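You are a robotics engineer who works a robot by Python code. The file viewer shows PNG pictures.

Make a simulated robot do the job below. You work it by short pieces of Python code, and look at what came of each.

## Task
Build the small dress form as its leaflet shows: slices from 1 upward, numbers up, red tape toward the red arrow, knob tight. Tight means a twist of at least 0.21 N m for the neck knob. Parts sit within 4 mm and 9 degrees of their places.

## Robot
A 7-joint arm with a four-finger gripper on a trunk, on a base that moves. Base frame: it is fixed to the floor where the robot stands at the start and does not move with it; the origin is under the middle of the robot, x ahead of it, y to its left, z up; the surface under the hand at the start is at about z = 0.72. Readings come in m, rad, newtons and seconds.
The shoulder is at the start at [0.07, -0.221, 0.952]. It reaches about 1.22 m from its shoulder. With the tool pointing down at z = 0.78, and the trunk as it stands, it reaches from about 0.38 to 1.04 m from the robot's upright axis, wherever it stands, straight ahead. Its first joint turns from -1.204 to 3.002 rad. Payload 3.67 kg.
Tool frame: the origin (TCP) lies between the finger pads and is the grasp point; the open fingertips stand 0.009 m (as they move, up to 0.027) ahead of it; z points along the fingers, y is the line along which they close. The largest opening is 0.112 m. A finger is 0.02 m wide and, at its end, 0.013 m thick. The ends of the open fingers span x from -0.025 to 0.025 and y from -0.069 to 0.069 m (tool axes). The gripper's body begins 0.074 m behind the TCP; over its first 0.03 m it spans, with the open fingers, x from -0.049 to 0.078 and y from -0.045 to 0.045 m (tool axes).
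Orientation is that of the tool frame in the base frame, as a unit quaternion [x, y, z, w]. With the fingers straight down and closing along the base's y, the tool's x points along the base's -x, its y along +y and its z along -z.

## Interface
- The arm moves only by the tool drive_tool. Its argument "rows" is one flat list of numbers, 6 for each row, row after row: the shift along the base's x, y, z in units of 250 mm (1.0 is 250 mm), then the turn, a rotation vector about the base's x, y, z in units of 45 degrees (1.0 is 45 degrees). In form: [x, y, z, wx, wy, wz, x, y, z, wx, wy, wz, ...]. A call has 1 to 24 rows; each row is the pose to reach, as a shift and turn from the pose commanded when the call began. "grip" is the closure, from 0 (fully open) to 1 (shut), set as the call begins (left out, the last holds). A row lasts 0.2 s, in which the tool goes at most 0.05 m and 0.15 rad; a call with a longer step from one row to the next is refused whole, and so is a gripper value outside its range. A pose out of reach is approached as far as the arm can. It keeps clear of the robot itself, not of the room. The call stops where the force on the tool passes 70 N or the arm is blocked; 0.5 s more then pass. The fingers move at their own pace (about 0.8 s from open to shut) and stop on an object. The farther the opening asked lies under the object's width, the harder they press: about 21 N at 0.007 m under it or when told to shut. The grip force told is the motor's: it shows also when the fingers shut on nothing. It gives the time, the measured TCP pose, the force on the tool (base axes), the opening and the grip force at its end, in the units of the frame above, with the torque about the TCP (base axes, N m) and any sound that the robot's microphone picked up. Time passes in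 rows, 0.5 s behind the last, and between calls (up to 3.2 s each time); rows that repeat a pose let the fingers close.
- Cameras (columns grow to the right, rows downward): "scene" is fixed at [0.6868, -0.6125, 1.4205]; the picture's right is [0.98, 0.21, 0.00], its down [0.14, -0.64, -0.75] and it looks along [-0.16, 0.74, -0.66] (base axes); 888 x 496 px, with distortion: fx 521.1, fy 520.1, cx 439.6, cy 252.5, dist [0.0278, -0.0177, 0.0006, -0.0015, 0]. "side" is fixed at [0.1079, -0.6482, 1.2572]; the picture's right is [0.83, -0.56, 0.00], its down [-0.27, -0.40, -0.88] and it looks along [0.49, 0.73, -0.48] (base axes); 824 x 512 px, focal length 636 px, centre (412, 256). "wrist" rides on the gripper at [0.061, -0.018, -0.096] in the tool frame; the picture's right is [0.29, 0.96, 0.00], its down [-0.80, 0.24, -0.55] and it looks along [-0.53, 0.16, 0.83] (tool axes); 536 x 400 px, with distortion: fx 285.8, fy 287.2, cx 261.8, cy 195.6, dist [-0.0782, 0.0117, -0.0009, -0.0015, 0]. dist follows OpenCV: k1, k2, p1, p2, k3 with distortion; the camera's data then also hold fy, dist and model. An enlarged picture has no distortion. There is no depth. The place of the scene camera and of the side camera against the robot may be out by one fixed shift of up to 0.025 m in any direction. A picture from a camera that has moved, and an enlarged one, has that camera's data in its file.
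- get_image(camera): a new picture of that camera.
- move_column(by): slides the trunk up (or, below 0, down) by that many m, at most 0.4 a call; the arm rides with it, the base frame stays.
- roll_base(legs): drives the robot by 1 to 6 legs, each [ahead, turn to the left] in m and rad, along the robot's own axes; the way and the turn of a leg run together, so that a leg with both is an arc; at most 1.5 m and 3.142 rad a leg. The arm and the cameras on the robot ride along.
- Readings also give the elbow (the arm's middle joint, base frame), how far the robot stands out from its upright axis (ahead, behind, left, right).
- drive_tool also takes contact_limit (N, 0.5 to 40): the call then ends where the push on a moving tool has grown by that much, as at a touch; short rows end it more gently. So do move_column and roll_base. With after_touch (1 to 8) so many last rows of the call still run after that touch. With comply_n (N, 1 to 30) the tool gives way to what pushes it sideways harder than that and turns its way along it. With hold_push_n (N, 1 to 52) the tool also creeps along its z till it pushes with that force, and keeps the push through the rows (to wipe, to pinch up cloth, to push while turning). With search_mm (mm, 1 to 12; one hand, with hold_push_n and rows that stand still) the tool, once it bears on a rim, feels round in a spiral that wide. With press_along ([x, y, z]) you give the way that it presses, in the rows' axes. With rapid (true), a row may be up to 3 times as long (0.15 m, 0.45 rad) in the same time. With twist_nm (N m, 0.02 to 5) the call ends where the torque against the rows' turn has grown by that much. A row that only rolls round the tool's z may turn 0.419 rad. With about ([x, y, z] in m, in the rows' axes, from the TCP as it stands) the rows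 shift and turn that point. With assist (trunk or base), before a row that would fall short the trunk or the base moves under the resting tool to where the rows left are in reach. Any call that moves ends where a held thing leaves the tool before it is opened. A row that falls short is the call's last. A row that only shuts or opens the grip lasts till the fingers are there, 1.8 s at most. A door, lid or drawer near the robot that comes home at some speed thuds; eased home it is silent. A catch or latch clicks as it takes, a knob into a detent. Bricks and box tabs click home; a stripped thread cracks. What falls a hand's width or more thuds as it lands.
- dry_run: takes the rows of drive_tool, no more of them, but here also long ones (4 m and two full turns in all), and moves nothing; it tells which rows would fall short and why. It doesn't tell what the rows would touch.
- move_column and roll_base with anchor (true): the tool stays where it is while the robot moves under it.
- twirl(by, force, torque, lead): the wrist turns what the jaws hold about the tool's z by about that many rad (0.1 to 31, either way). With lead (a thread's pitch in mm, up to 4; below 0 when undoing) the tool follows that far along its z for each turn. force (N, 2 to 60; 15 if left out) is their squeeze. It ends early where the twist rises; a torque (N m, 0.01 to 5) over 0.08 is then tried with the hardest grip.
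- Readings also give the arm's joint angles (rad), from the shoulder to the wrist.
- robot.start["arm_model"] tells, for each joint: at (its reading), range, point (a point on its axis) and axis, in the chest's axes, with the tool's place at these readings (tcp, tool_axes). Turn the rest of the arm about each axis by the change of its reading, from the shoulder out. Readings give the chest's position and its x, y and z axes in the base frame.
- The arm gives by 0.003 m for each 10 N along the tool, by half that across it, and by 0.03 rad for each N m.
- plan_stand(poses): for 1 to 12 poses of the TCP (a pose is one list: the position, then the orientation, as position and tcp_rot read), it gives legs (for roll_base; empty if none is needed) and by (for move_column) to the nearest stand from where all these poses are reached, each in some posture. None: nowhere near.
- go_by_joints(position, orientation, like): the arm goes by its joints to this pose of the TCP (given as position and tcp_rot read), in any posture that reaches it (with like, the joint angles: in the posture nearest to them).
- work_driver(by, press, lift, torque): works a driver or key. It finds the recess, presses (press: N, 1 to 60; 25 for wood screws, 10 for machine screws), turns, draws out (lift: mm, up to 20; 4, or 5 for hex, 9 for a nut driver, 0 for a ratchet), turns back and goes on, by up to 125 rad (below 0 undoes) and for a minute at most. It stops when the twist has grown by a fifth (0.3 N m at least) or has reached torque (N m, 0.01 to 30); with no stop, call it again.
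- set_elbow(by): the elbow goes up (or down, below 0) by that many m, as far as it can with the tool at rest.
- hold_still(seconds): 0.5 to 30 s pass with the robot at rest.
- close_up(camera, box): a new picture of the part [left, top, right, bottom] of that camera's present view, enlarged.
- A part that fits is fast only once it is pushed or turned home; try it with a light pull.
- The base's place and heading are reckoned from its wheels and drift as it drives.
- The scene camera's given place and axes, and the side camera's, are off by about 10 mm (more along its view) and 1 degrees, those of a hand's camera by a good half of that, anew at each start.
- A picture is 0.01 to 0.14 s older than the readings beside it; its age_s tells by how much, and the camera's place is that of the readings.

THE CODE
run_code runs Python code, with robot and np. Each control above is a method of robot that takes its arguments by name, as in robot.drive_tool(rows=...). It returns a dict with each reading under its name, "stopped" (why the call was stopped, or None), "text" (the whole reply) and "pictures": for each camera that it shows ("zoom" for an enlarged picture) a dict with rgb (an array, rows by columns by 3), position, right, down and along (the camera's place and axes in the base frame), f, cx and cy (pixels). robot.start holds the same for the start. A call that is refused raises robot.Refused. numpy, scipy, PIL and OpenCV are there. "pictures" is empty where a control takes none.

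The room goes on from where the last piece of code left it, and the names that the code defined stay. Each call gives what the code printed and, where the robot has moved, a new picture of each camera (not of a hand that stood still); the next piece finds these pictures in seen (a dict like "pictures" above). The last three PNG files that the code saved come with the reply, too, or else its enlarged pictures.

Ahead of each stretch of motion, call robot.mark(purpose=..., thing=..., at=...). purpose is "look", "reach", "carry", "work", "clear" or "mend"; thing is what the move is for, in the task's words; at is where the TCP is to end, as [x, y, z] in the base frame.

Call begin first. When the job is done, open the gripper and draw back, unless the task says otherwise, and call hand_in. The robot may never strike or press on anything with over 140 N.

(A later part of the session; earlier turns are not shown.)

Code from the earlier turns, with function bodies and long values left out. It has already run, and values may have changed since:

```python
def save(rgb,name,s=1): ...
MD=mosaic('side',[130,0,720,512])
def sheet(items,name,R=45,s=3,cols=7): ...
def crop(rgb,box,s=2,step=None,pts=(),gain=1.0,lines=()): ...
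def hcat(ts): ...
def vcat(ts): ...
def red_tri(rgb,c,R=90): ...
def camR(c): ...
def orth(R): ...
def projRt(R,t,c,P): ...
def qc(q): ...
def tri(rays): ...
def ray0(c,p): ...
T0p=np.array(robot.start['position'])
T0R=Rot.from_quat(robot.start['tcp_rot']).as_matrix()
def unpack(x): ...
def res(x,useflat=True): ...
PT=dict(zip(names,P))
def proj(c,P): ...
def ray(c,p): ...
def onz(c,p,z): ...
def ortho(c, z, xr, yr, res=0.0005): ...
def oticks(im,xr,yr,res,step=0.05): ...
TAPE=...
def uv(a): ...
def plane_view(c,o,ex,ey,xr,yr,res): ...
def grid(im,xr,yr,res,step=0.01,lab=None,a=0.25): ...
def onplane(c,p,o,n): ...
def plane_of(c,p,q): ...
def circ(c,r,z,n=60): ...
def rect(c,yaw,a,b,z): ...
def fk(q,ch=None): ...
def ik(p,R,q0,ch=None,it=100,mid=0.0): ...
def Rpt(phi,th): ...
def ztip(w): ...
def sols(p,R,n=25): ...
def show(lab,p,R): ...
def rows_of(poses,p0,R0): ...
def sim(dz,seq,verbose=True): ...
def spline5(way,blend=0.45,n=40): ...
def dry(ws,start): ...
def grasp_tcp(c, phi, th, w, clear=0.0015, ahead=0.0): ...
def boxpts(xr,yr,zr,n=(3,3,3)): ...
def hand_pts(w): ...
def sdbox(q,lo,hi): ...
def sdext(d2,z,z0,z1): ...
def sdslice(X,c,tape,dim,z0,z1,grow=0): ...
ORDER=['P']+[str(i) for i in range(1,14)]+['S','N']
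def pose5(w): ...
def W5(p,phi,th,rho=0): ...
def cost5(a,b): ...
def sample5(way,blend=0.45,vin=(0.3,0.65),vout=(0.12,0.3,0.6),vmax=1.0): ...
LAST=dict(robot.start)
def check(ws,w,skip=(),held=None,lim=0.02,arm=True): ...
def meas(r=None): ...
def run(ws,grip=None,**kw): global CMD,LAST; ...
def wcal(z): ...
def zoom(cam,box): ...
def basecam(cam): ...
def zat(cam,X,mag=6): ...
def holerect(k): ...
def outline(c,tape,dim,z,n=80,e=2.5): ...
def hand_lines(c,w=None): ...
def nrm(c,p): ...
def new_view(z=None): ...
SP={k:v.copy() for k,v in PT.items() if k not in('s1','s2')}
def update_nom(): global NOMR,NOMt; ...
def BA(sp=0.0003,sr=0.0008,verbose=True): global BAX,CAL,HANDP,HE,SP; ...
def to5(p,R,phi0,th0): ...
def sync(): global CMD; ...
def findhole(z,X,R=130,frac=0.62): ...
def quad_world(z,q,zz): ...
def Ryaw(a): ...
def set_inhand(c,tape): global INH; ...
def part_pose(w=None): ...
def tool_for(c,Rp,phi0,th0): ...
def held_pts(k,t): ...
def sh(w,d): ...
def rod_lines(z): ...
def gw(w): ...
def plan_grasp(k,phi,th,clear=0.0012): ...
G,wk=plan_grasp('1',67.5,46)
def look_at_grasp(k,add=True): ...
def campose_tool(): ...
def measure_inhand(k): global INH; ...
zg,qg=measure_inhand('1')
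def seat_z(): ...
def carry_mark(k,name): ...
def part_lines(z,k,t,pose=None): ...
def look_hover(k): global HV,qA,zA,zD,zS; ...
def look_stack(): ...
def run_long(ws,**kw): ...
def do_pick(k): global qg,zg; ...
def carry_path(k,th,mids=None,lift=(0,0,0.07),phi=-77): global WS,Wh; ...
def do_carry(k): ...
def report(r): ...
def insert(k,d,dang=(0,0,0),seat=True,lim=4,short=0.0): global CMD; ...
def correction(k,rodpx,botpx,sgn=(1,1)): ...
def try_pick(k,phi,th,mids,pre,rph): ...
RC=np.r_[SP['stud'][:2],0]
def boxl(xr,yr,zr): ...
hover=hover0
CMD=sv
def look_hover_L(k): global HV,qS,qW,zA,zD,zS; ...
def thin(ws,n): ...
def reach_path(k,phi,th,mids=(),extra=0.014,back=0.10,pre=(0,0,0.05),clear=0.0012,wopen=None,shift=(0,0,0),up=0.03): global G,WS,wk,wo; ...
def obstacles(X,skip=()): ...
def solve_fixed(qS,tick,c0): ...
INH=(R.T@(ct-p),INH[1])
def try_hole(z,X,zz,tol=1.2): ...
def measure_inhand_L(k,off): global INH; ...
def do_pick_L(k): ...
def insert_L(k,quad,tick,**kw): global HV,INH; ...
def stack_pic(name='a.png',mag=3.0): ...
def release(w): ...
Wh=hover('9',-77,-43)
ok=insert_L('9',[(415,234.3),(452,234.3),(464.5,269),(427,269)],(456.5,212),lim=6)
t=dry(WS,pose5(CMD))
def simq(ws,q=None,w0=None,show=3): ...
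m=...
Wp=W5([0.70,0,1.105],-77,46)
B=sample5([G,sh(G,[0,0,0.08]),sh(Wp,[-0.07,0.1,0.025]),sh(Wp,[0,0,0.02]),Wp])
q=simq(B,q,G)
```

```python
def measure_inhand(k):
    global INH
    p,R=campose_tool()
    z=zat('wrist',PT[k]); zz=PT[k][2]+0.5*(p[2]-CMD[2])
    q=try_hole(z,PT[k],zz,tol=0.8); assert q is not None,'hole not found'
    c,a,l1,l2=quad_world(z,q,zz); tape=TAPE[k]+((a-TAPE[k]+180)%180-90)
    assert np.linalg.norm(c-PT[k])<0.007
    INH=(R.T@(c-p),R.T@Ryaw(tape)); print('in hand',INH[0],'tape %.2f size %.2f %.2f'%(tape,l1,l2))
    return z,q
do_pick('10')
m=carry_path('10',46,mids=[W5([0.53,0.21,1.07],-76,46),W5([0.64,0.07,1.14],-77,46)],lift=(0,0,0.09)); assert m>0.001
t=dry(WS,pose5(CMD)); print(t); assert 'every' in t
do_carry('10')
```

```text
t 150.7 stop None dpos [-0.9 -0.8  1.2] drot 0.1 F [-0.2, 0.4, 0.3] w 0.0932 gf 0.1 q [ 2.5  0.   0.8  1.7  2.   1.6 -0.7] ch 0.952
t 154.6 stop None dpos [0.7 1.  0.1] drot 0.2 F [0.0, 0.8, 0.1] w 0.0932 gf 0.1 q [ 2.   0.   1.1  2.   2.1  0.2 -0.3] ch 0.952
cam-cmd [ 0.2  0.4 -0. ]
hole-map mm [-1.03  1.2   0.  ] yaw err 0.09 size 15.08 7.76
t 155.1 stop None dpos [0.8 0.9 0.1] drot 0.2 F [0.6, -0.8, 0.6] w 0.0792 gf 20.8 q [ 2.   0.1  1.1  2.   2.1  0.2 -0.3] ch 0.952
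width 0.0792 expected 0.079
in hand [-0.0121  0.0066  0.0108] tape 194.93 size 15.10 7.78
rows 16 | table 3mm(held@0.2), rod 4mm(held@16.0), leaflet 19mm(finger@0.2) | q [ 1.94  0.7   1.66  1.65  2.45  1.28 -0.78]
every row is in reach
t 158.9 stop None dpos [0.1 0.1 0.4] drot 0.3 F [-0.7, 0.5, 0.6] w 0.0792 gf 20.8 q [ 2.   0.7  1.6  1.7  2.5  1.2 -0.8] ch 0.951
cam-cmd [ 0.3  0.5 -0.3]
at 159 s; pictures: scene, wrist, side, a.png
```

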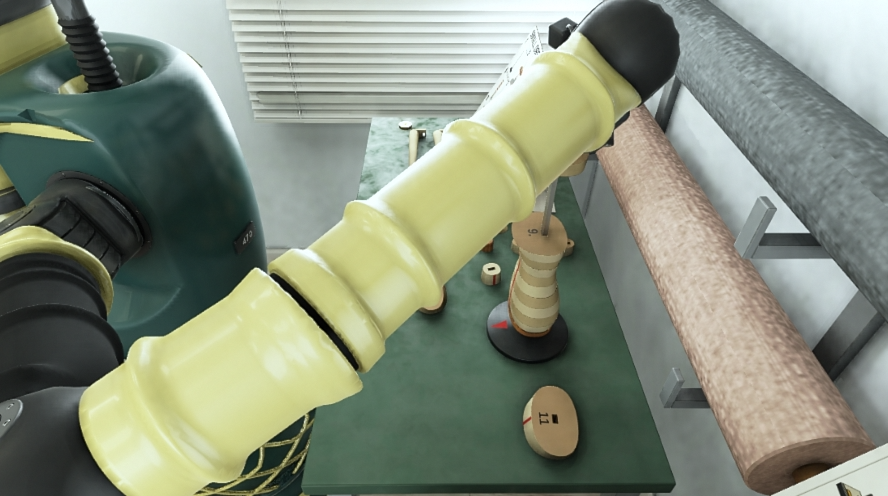

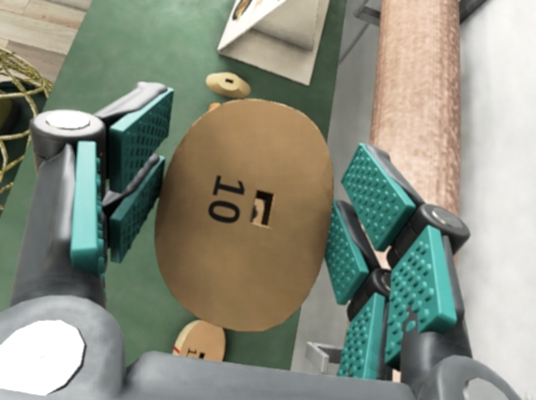

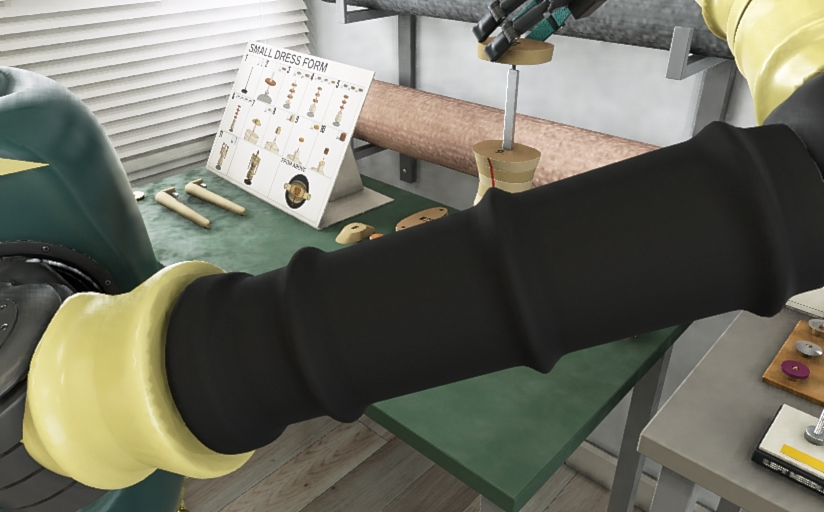

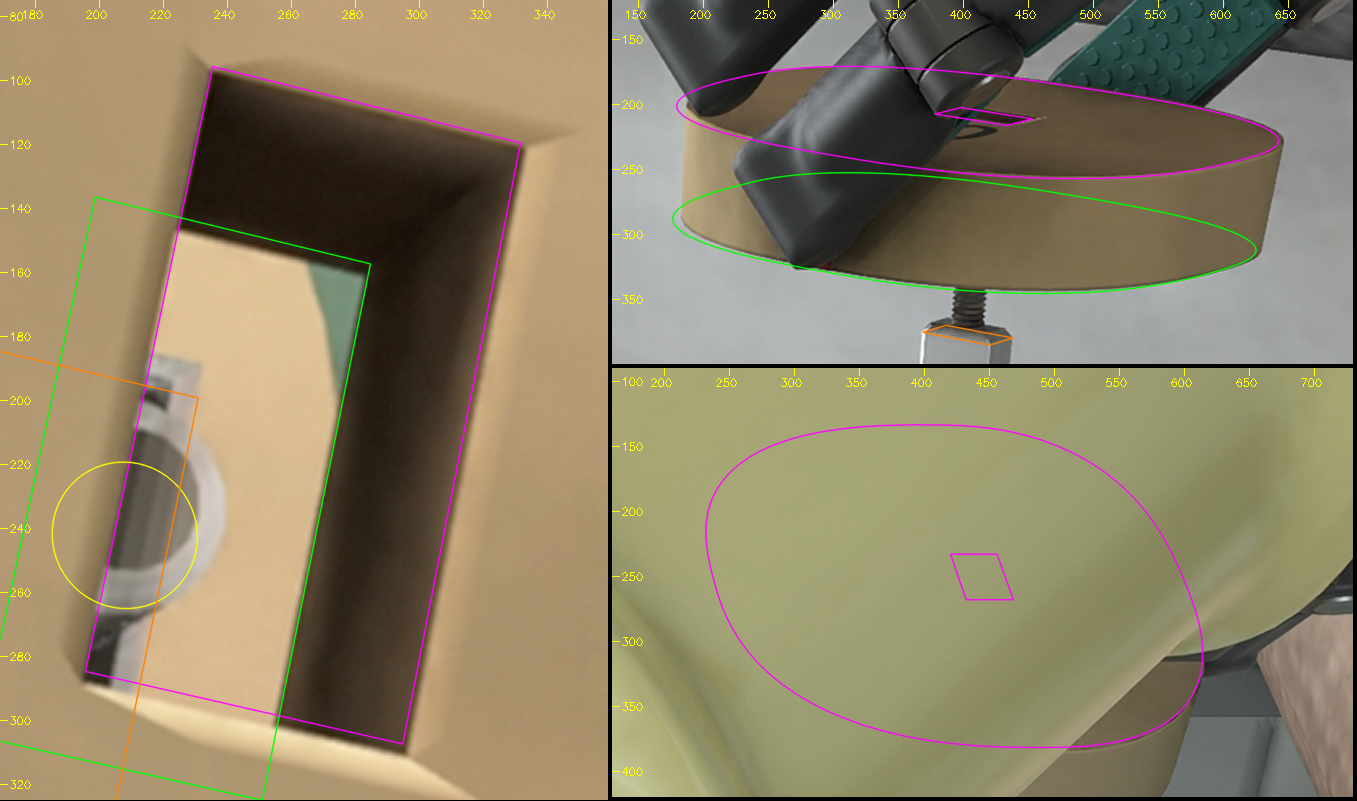

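```python
d=correction('10',(232.3,188.7),(283,161.5))
ok=insert('10',d,lim=6); assert ok
m=reach_path('11',TAPE['11']+90-360,46,mids=[],pre=(0,0,0.07),clear=0.0008,back=0.11,up=0.015)
print(wk,wo,dry(WS,pose5(CMD))); q=simq(WS)
```

```text
rod-map [-0.27  1.  ] bottom-model [ 0.08 -0.4 ] corr [-0.6   0.67  0.  ]
t 161.5 stop None dpos [ 0.4 -0.1 -0.1] drot 0.2 F [1.4, 0.7, 0.5] w 0.0792 gf 21.2 q [ 2.   0.7  1.6  1.7  2.5  1.2 -0.8] ch 0.951
t 163.2 stop None dpos [ 0.1 -1.3 -0.5] drot 0.3 F [0.2, 0.1, -0.9] w 0.0792 gf 20.9 q [ 1.9  0.7  1.5  1.8  2.4  1.1 -0.9] ch 0.951
rows 11 | post2 -28mm(forearm@11.0), table2 -1mm(forearm@11.0), table 3mm(finger@11.0), stack 10 5mm(finger@0.5), stack 9 7mm(finger@0.2), on 11 7mm(finger@10.8), stack 8 24mm(finger@0.2) | q [ 1.59  0.96  1.46  1.7   2.31  1.09 -1.21]
0.0762 0.0902 every row is in reach
3 [ 1.9  0.8  1.5  1.7  2.4  1.2 -1. ] 0.000 [ 0.43 -0.59  1.06]
6 [ 1.7  0.9  1.5  1.7  2.4  1.2 -1.1] 0.000 [ 0.4  -0.62  1.01]
9 [ 1.6  1.   1.5  1.7  2.3  1.1 -1.2] 0.000 [ 0.4  -0.63  0.96]
at 163 s; pictures: scene, wrist, side
```

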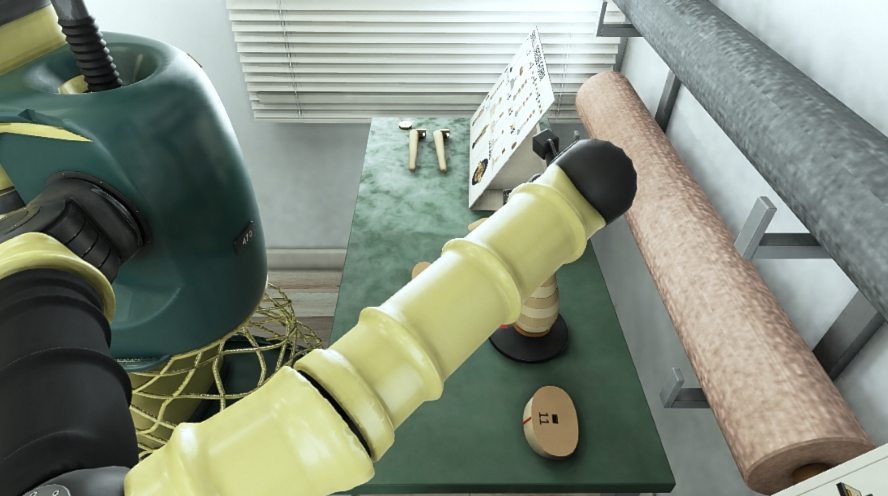

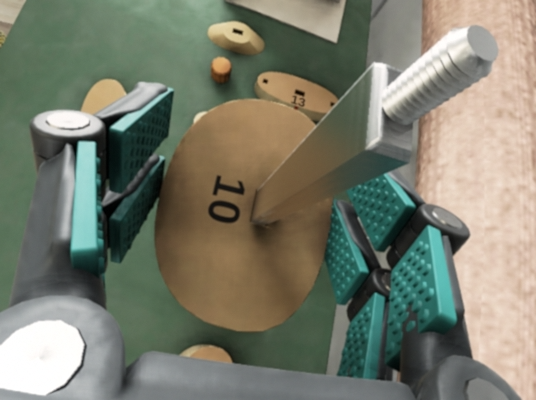

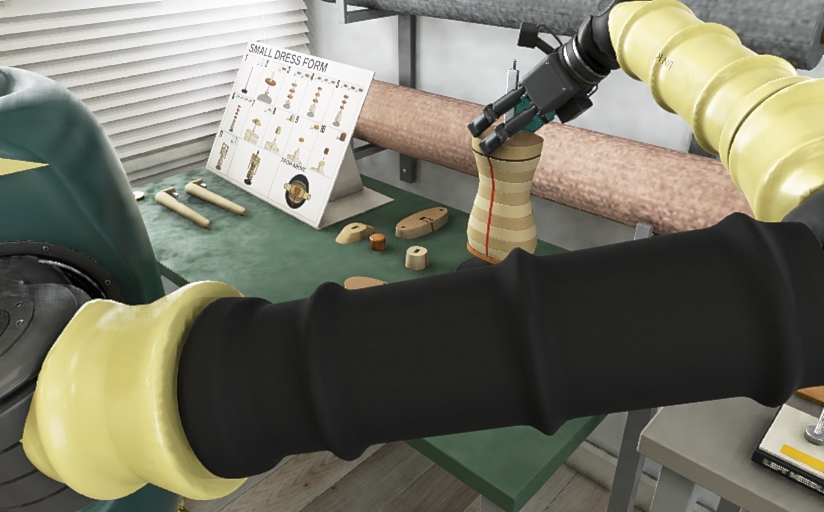

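```python
print(LAST['elbow'],LAST['joint angles'])
for p_ in [(1790,112),(1830,118)]: print(T0R.T@(onplane(MD,p_,T0p+T0R@[0.029,0,0],T0R[:,0])-T0p))
for th in (28,0):
    m=reach_path('11',TAPE['11']+90-360,th,mids=[],pre=(0,0,0.07),clear=0.0008,back=0.11,up=0.015)
    q=simq(WS,show=4); print(np.round(q,2),fk(q)[2][3])
print(dry(WS,pose5(CMD)))
```

```text
[0.4586, -0.5505, 1.0747] [1.887, 0.747, 1.503, 1.782, 2.419, 1.101, -0.881]
[ 0.029   0.0001 -0.0754]
[ 0.029  -0.0142 -0.0761]
rows 11 | post2 1mm(forearm@11.0), table 4mm(finger@11.0), stack 10 5mm(finger@0.5), stack 9 7mm(finger@0.2), on 11 7mm(finger@9.5), stack 8 24mm(finger@0.2) | q [ 1.75  0.88  1.33  1.75  2.07  1.15 -0.98]
4 [ 1.9  0.9  1.5  1.7  2.4  1.3 -1. ] 0.000 [ 0.42 -0.59  1.05]
8 [ 1.8  0.9  1.4  1.8  2.1  1.2 -1. ] 0.000 [ 0.42 -0.6   1.02]
[ 1.75  0.88  1.33  1.75  2.07  1.15 -0.98] [ 0.4245 -0.6001  1.0052]
rows 12 | table 5mm(finger@12.0), stack 10 5mm(finger@0.2), stack 9 7mm(finger@0.2), on 11 7mm(finger@10.5), stack 8 24mm(finger@0.2) | q [ 1.9   0.73  1.15  1.79  1.77  1.33 -0.74]
4 [ 1.9  0.8  1.5  1.7  2.3  1.3 -1. ] 0.000 [ 0.42 -0.59  1.07]
8 [ 2.   0.8  1.2  1.8  1.9  1.4 -0.8] 0.000 [ 0.44 -0.56  1.09]
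12 [ 1.9  0.7  1.1  1.8  1.8  1.3 -0.7] 0.000 [ 0.46 -0.54  1.07]
[ 1.9   0.73  1.15  1.79  1.77  1.33 -0.74] [ 0.4621 -0.5437  1.0714]
every row is in reach
at 163 s; pictures: scene, wrist, side
```

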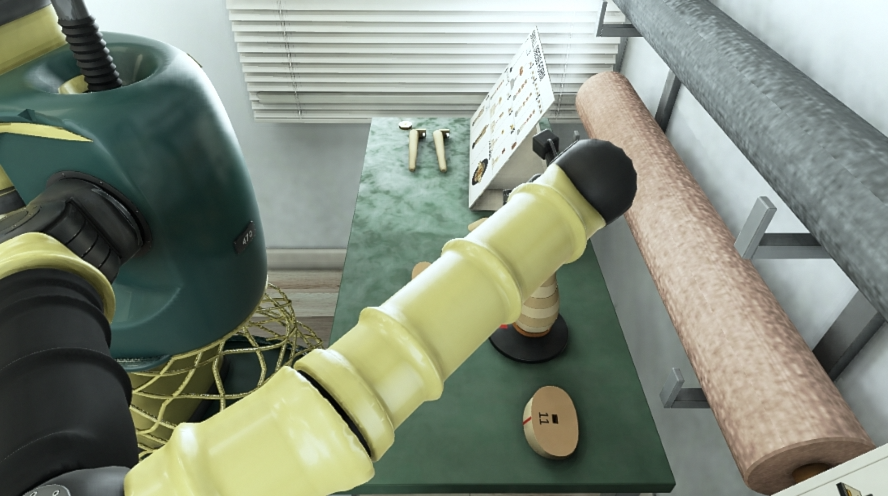

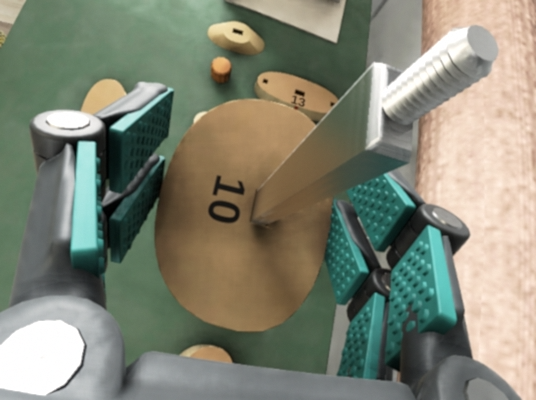

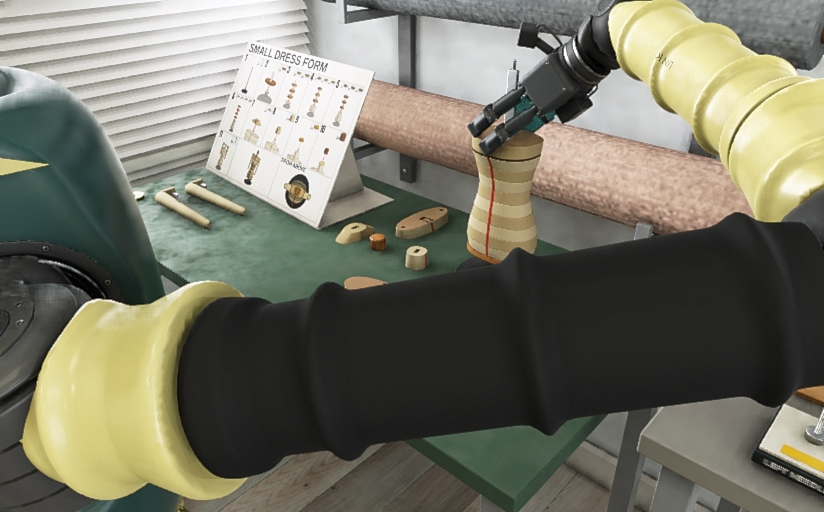

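```python
z=zoom('side',[740,380,824,490]); save(crop(z['rgb'],[200,0,824,512],1.0),'a.png')
c=basecam('side'); print(onz(c,(815,437),0.81),onz(c,(822,415),0.83))
m=reach_path('11',TAPE['11']+90-360,24,mids=[],pre=(0,0,0.07),clear=0.0006,back=0.11,up=0.015)
q=simq(WS,show=0); P_=fk(q)[2]; F=P_[5]+np.linspace(0,1,50)[:,None]*(P_[3]-P_[5]); d=np.hypot(F[:,0]-0.64,F[:,1]+0.5); print(P_[3],P_[5],d.min(),F[d.argmin()])
```

```text
[ 0.6564 -0.4936  0.81  ] [ 0.6649 -0.4897  0.83  ]
rows 11 | table 4mm(finger@11.0), stack 10 5mm(finger@0.5), stack 9 7mm(finger@0.2), on 11 7mm(finger@9.5), post2 9mm(forearm@11.0), stack 8 24mm(finger@0.2) | q [ 1.77  0.86  1.3   1.76  2.02  1.17 -0.94]
[ 0.431  -0.5922  1.016 ] [ 0.7628 -0.2491  0.9537] 0.08617739036855816 [ 0.58   -0.4382  0.988 ]
at 163 s; pictures: a.png
```

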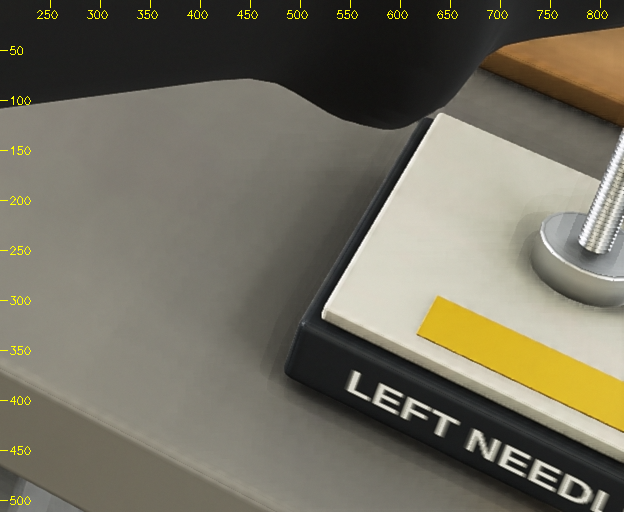

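```python
t=dry(WS,pose5(CMD)); print(t); assert 'every' in t
do_pick('11')
p,R=campose_tool(); HV=(p,R); c=p+R@INH[0]
zb=zat('wrist',c,1.4); u=proj(zg,c)[0]
save(hcat([crop(zg['rgb'],[u[0]-95,u[1]-125,u[0]+95,u[1]+125],2.2,gain=1.8,lines=part_lines(zg,'11',0.018,HV)[:2]),crop(zb['rgb'],[0,0,536,400],1.4,lines=part_lines(zb,'11',0.018,HV)[2:])]),'a.png')
m=carry_path('11',24); print(dry(WS,pose5(CMD)))
```

```text
every row is in reach
t 163.8 stop None dpos [-0.3  0.2  0.8] drot 0.3 F [-0.4, 0.6, 0.1] w 0.09 gf 0.0 q [ 1.9  0.7  1.5  1.8  2.4  1.1 -0.9] ch 0.951
t 166.4 stop None dpos [-0.8 -0.1 -0.8] drot 0.4 F [-0.3, 0.3, -0.1] w 0.09 gf 0.1 q [ 1.8  0.9  1.3  1.8  2.   1.1 -0.9] ch 0.951
cam-cmd [ 0.7  0.6 -1.1]
hole-map mm [-0.09  1.03  0.  ] yaw err 0.02 size 14.24 7.83
t 167.4 stop None dpos [-1.  -0.8 -1.6] drot 0.3 F [-0.5, -1.7, 1.0] w 0.076 gf 20.7 q [ 1.8  0.9  1.3  1.8  2.   1.1 -1. ] ch 0.951
width 0.076 expected 0.0762
in hand [-0.017   0.0047  0.0062] tape 188.81 size 14.33 7.94
rows 13 | table 3mm(held@0.2), rod 4mm(held@13.0), post2 12mm(forearm@0.2) | q [ 2.13  0.57  1.48  1.61  2.34  1.45 -0.73]
every row is in reach
at 167 s; pictures: scene, wrist, side, a.png
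```

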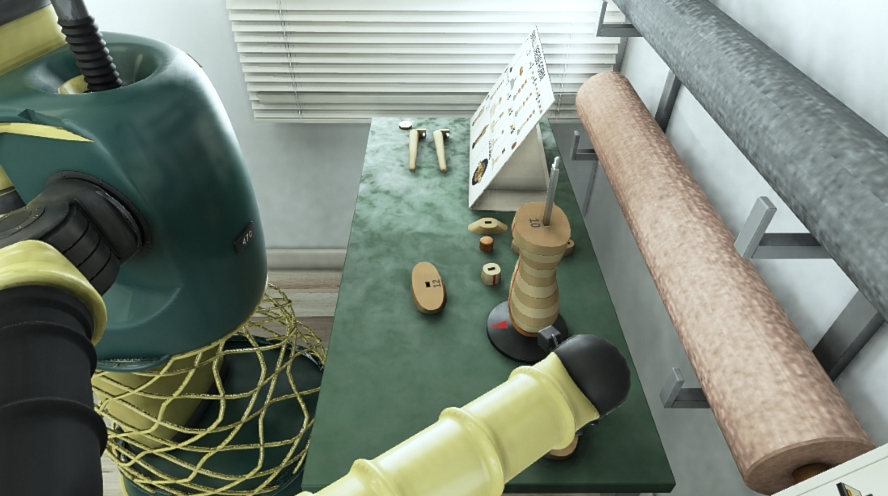

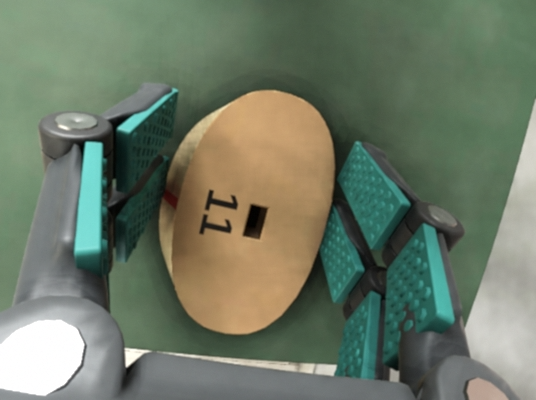

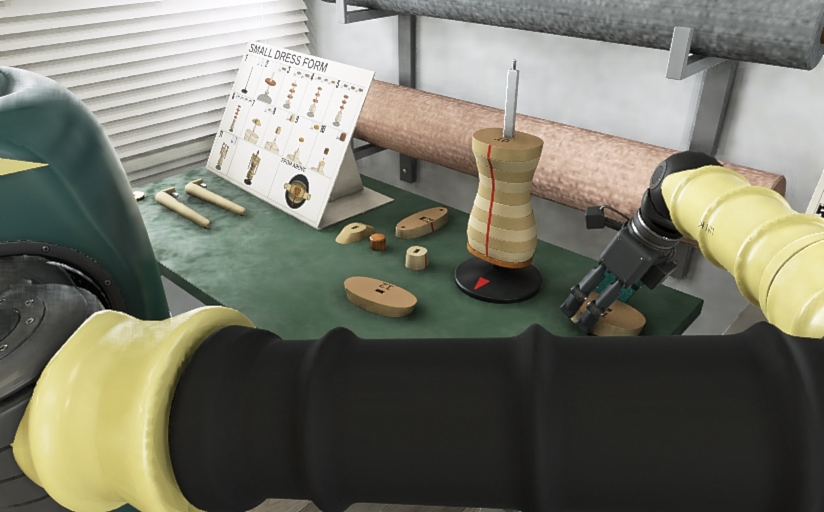

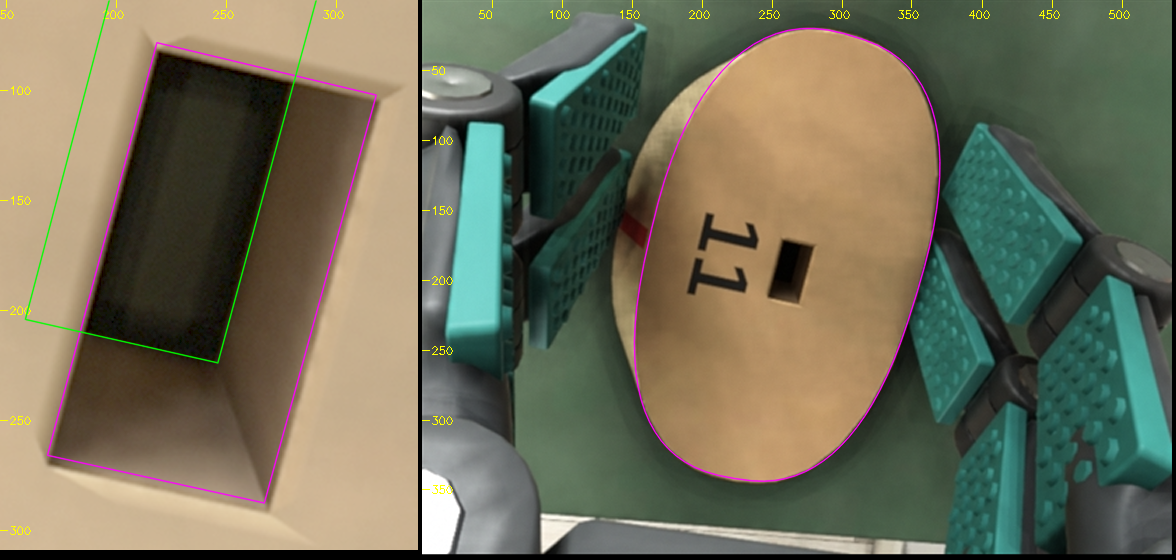

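```python
do_carry('11')
```

```text
t 170.4 stop None dpos [ 1.8 -0.5  0.8] drot 0.4 F [-0.2, 0.2, -0.6] w 0.076 gf 21.4 q [ 2.1  0.6  1.5  1.6  2.3  1.4 -0.7] ch 0.952
cam-cmd [ 0.1 -0.5 -0.3]
at 170 s; pictures: scene, wrist, side, a.png
```

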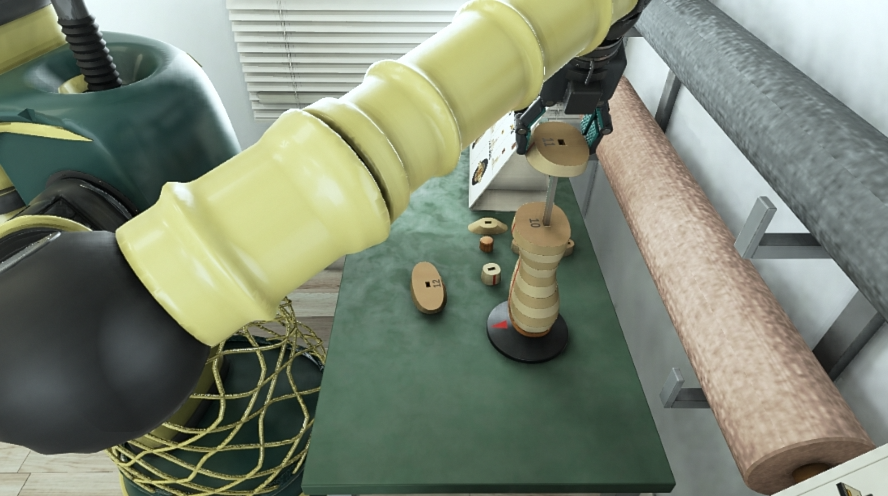

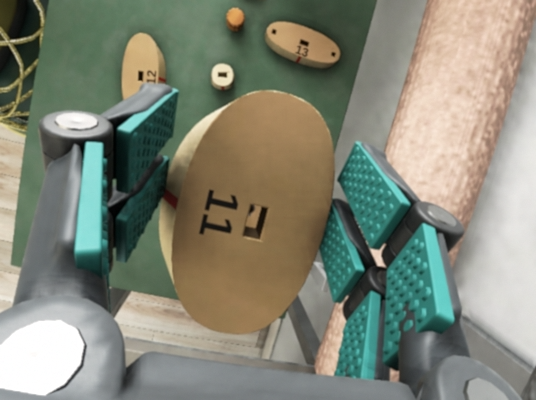

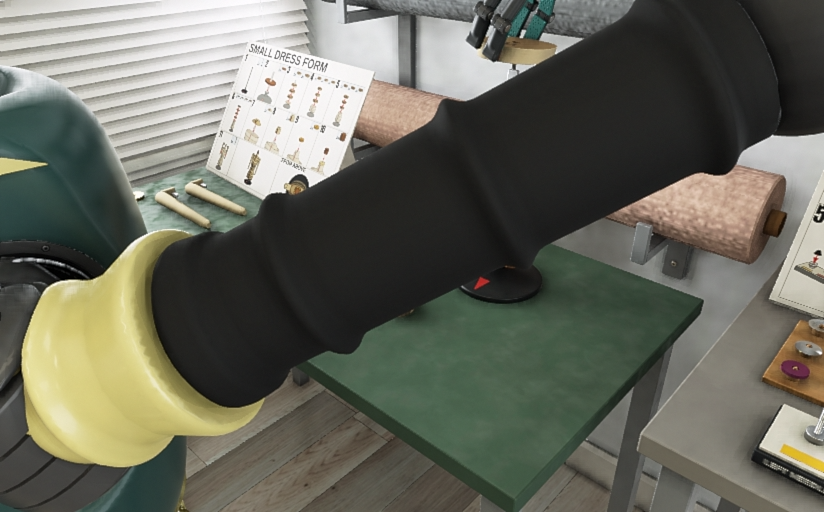

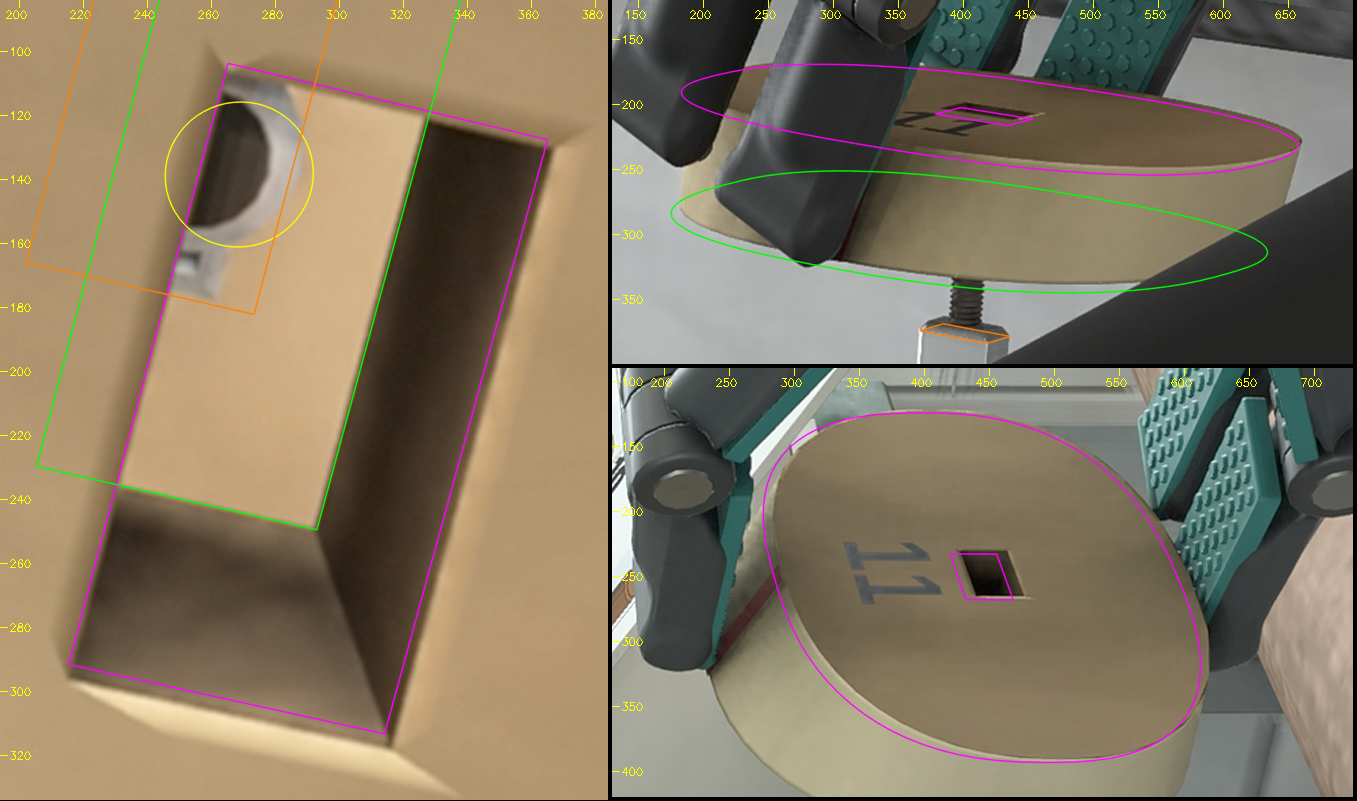

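```python
d1=correction('11',(261.5,177.5),(292.7,249.7),sgn=(1,-1))
ct=solve_fixed(np.array([(427,230),(464,230),(476,265),(439,265)]),(461,207),part_pose()[0]); d2=RC-ct; d2[2]=0; print(d1*1000,d2*1000)
assert np.linalg.norm(d1-d2)<0.001
p,R=pose5(CMD); INH=(R.T@(ct-p),INH[1]); HV=(p,R)
Wend=sh(CMD,d2+[0,0,seat_z()+0.018-ct[2]]); pe,Re=pose5(Wend); st=Re.T@(SP['stud']-pe); print('stud in tool at the seat',st)
short=max(0,(-0.074+0.002-st[2]+0.002*np.sin(np.radians(24)))/np.cos(np.radians(24))); print(short)
ok=insert('11',(d1+d2)/2,lim=6,short=short); assert ok
```

```text
rod-map [-1.21 -0.13] bottom-model [-0.04 -0.05] corr [-1.21  0.36  0.  ]
fixed-cam hole [ 0.7018 -0.0005  1.0871] res [-0.1 -0.4  0.2  0.3]
[-1.2122  0.3597  0.    ] [-1.5197 -0.1582  0.    ]
stud in tool at the seat [ 0.0189  0.0061 -0.0741]
0.0031812508619848997
t 173.1 stop None dpos [-1.2  0.4  0.7] drot 0.3 F [2.6, 2.2, 0.7] w 0.076 gf 20.9 q [ 2.1  0.6  1.5  1.7  2.3  1.4 -0.7] ch 0.952
t 174.8 stop None dpos [-0.9  1.6 -0. ] drot 0.3 F [-0.2, -1.1, -0.8] w 0.076 gf 21.5 q [ 2.1  0.6  1.4  1.7  2.3  1.3 -0.7] ch 0.952
at 175 s; pictures: scene, wrist, side
```

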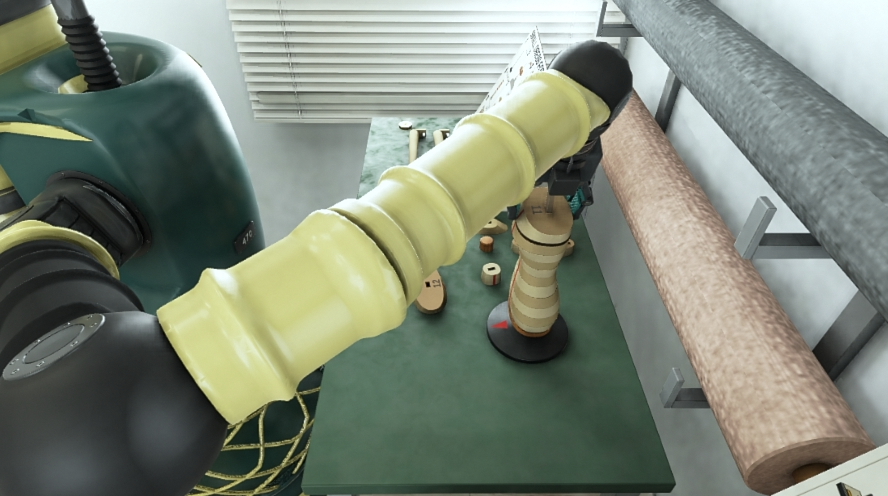

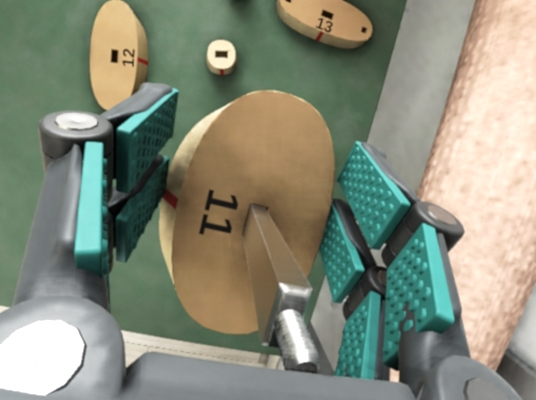

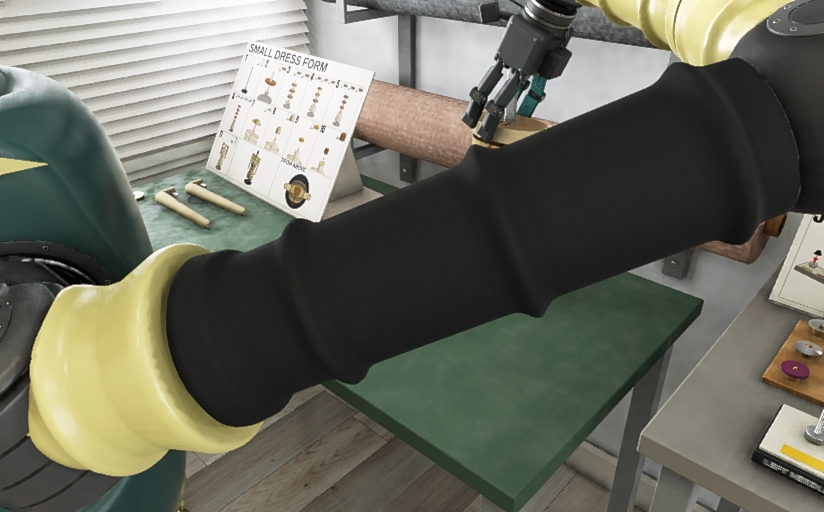

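```python
m=reach_path('12',TAPE['12']-90,0,mids=[W5([0.57,-0.04,1.03],-72,5)],pre=(0,0,0.08),clear=0.0009,back=0.055,up=0.085,wopen=0.085); assert m>0.0015
t=dry(WS,pose5(CMD)); print(t); assert 'every' in t
do_pick('12')
Wh=hover('12',-256.75,0); print(Wh)
m=carry_path('12',0,mids=[W5([0.56,0.04,1.10],-180,0),W5([0.67,0.005,1.15],-240,0)],lift=(0,0,0.06),phi=-256.75); assert m>0.001
t=dry(WS,pose5(CMD)); print(t)
```

```text
rows 14 | rod -6mm(finger@3.8), stack 11 4mm(finger@0.2), table 5mm(finger@14.0), stack 10 9mm(finger@0.2), on 12 10mm(finger@12.5) | q [ 2.02  0.4   1.16  2.2   1.79  1.16 -0.29]
Traceback (most recent call last):
  File "code73", line 2, in <module>
    m=reach_path('12',TAPE['12']-90,0,mids=[W5([0.57,-0.04,1.03],-72,5)],pre=(0,0,0.08),clear=0.0009,back=0.055,up=0.085,wopen=0.085); assert m>0.0015
                                                                                                                                              ^^^^^^^^
AssertionError
at 175 s; pictures: none, as the robot has not moved
```

```python
m=reach_path('12',TAPE['12']-90,0,mids=[W5([0.57,-0.04,1.10],-72,5)],pre=(0,0,0.10),clear=0.0009,back=0.06,up=0.135,wopen=0.085); assert m>0.0035
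sv=WS.copy(); assert check(WS[2:],wo,skip=['table','stack 11','stack 10','on 12'],lim=0.04)>0.01
t=dry(WS,pose5(CMD)); print(t); assert 'every' in t
do_pick('12')
Wh=hover('12',-256.75,0); print(Wh)
m=carry_path('12',0,mids=[W5([0.56,0.04,1.10],-180,0),W5([0.67,0.005,1.15],-240,0)],lift=(0,0,0.06),phi=-256.75); assert m>0.001
t=dry(WS,pose5(CMD)); print(t)
```

```text
rows 16 | rod 4mm(body@0.2), stack 11 4mm(finger@0.2), table 5mm(finger@16.0), stack 10 9mm(finger@0.2), on 12 10mm(finger@14.5) | q [ 2.02  0.4   1.16  2.2   1.79  1.16 -0.29]
rows 14 | rod 20mm(knuckle@0.2) | q [ 2.02  0.4   1.16  2.2   1.8   1.15 -0.29]
every row is in reach
t 175.4 stop None dpos [-0.7  1.3 -0.1] drot 0.3 F [-0.4, -0.3, -0.5] w 0.0846 gf 0.1 q [ 2.1  0.6  1.4  1.7  2.3  1.3 -0.7] ch 0.952
t 179.0 stop None dpos [-0.  -0.3 -1.2] drot 0.5 F [0.0, 0.8, 0.0] w 0.0846 gf 0.1 q [ 2.   0.4  1.2  2.2  1.8  1.1 -0.3] ch 0.951
cam-cmd [ 0.7  0.4 -1.1]
hole-map mm [-0.72  1.3   0.  ] yaw err 0.04 size 14.51 7.69
t 179.8 stop None dpos [ 0.1 -0.8 -1.1] drot 0.4 F [-0.8, -0.2, 0.0] w 0.064 gf 21.0 q [ 2.   0.4  1.2  2.2  1.8  1.1 -0.3] ch 0.951
width 0.064 expected 0.06540000000000001
in hand [ 0.0011 -0.0012  0.0069] tape 22.13 size 14.76 7.74
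[   0.6988    0.0002    1.0938 -256.9033    0.2677   -0.2368]
rows 27 | table 3mm(held@0.2), rod 4mm(held@27.0) | q [2.52 0.32 0.95 1.57 2.46 1.44 2.24]
every row is in reach
at 180 s; pictures: scene, wrist, side, 426_zoom.png, 429_zoom.png
```

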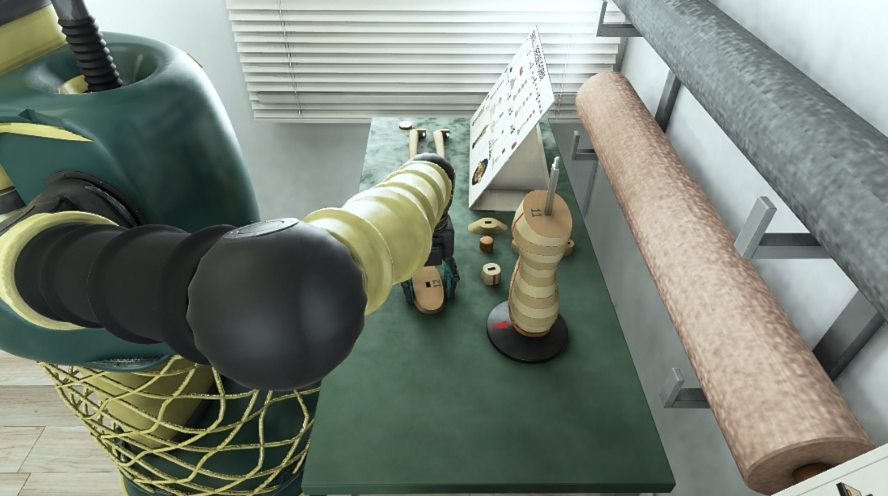

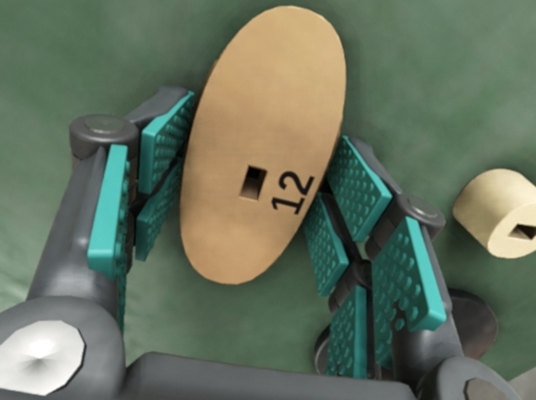

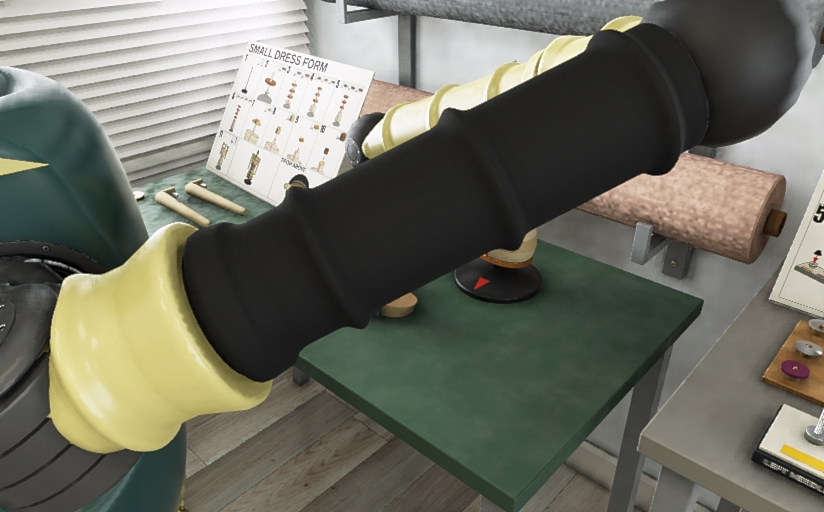

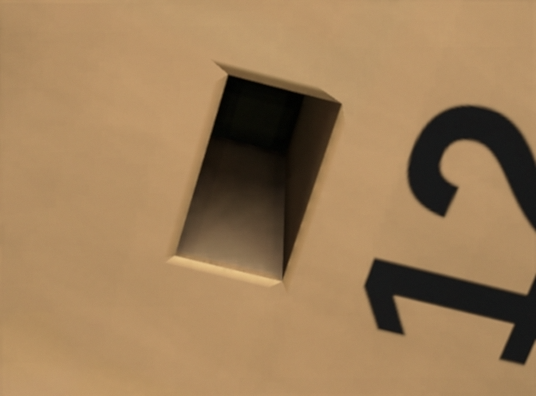

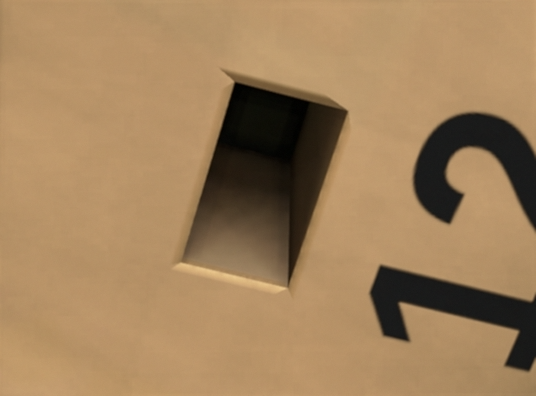

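```python
def sample_turn(way,blend=0.5,hold0=0,hold1=0):
    # positions along the spline, angles spread evenly over the rows
    pts=spline5(way,blend); s=np.r_[0,np.cumsum(np.linalg.norm(np.diff(pts[:,:3],axis=0),axis=1))]
    a0,a1=way[0][3:],way[-1][3:]; A=np.radians(np.linalg.norm(a1-a0))
    def prof(N,vin,vout):
        v=np.ones(N)
        for i,a in enumerate(vin): v[i]=min(v[i],a)
        for i,a in enumerate(vout): v[N-1-i]=min(v[N-1-i],a)
        return v
    for N in range(6,60):
        vp=prof(N,(0.35,0.7),(0.15,0.45,0.8)); va=prof(N,(0,)*hold0+(0.5,),(0,)*hold1+(0.35,0.8))
        if s[-1]/vp.sum()<0.047 and A/va.sum()<0.1485: break
    S=np.cumsum(vp)/vp.sum()*s[-1]; T=np.cumsum(va)/va.sum()
    return np.array([np.r_[[np.interp(x,s,pts[:,j]) for j in range(3)],a0+(a1-a0)*t] for x,t in zip(S,T)])
WS=sample_turn([CMD,sh(CMD,[0,0,0.08]),W5([0.55,0.04,1.12],0,0),sh(Wh,[0,0,0.035]),Wh],blend=[0.5,0.5,(0.4,0.8)])
m=check(WS,wk,held=held_pts('12',0.018),lim=0.04); assert m>0.001
t=dry(WS,pose5(CMD)); print(t); assert 'every' in t
carry_mark('12','slice 12'); r=run_long(WS); look_hover_L('12')
```

```text
rows 24 | table 2mm(held@0.2), rod 4mm(held@24.0) | q [2.52 0.32 0.95 1.57 2.46 1.44 2.23]
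every row is in reach
t 185.2 stop None dpos [-0.   0.8 -1.3] drot 0.2 F [0.5, 0.0, -0.1] w 0.064 gf 20.5 q [2.6 0.3 0.9 1.6 2.5 1.4 2.2] ch 0.951
cam-cmd [ 1.1 -0.5 -1.2]
at 185 s; pictures: scene, wrist, side, a.png
```

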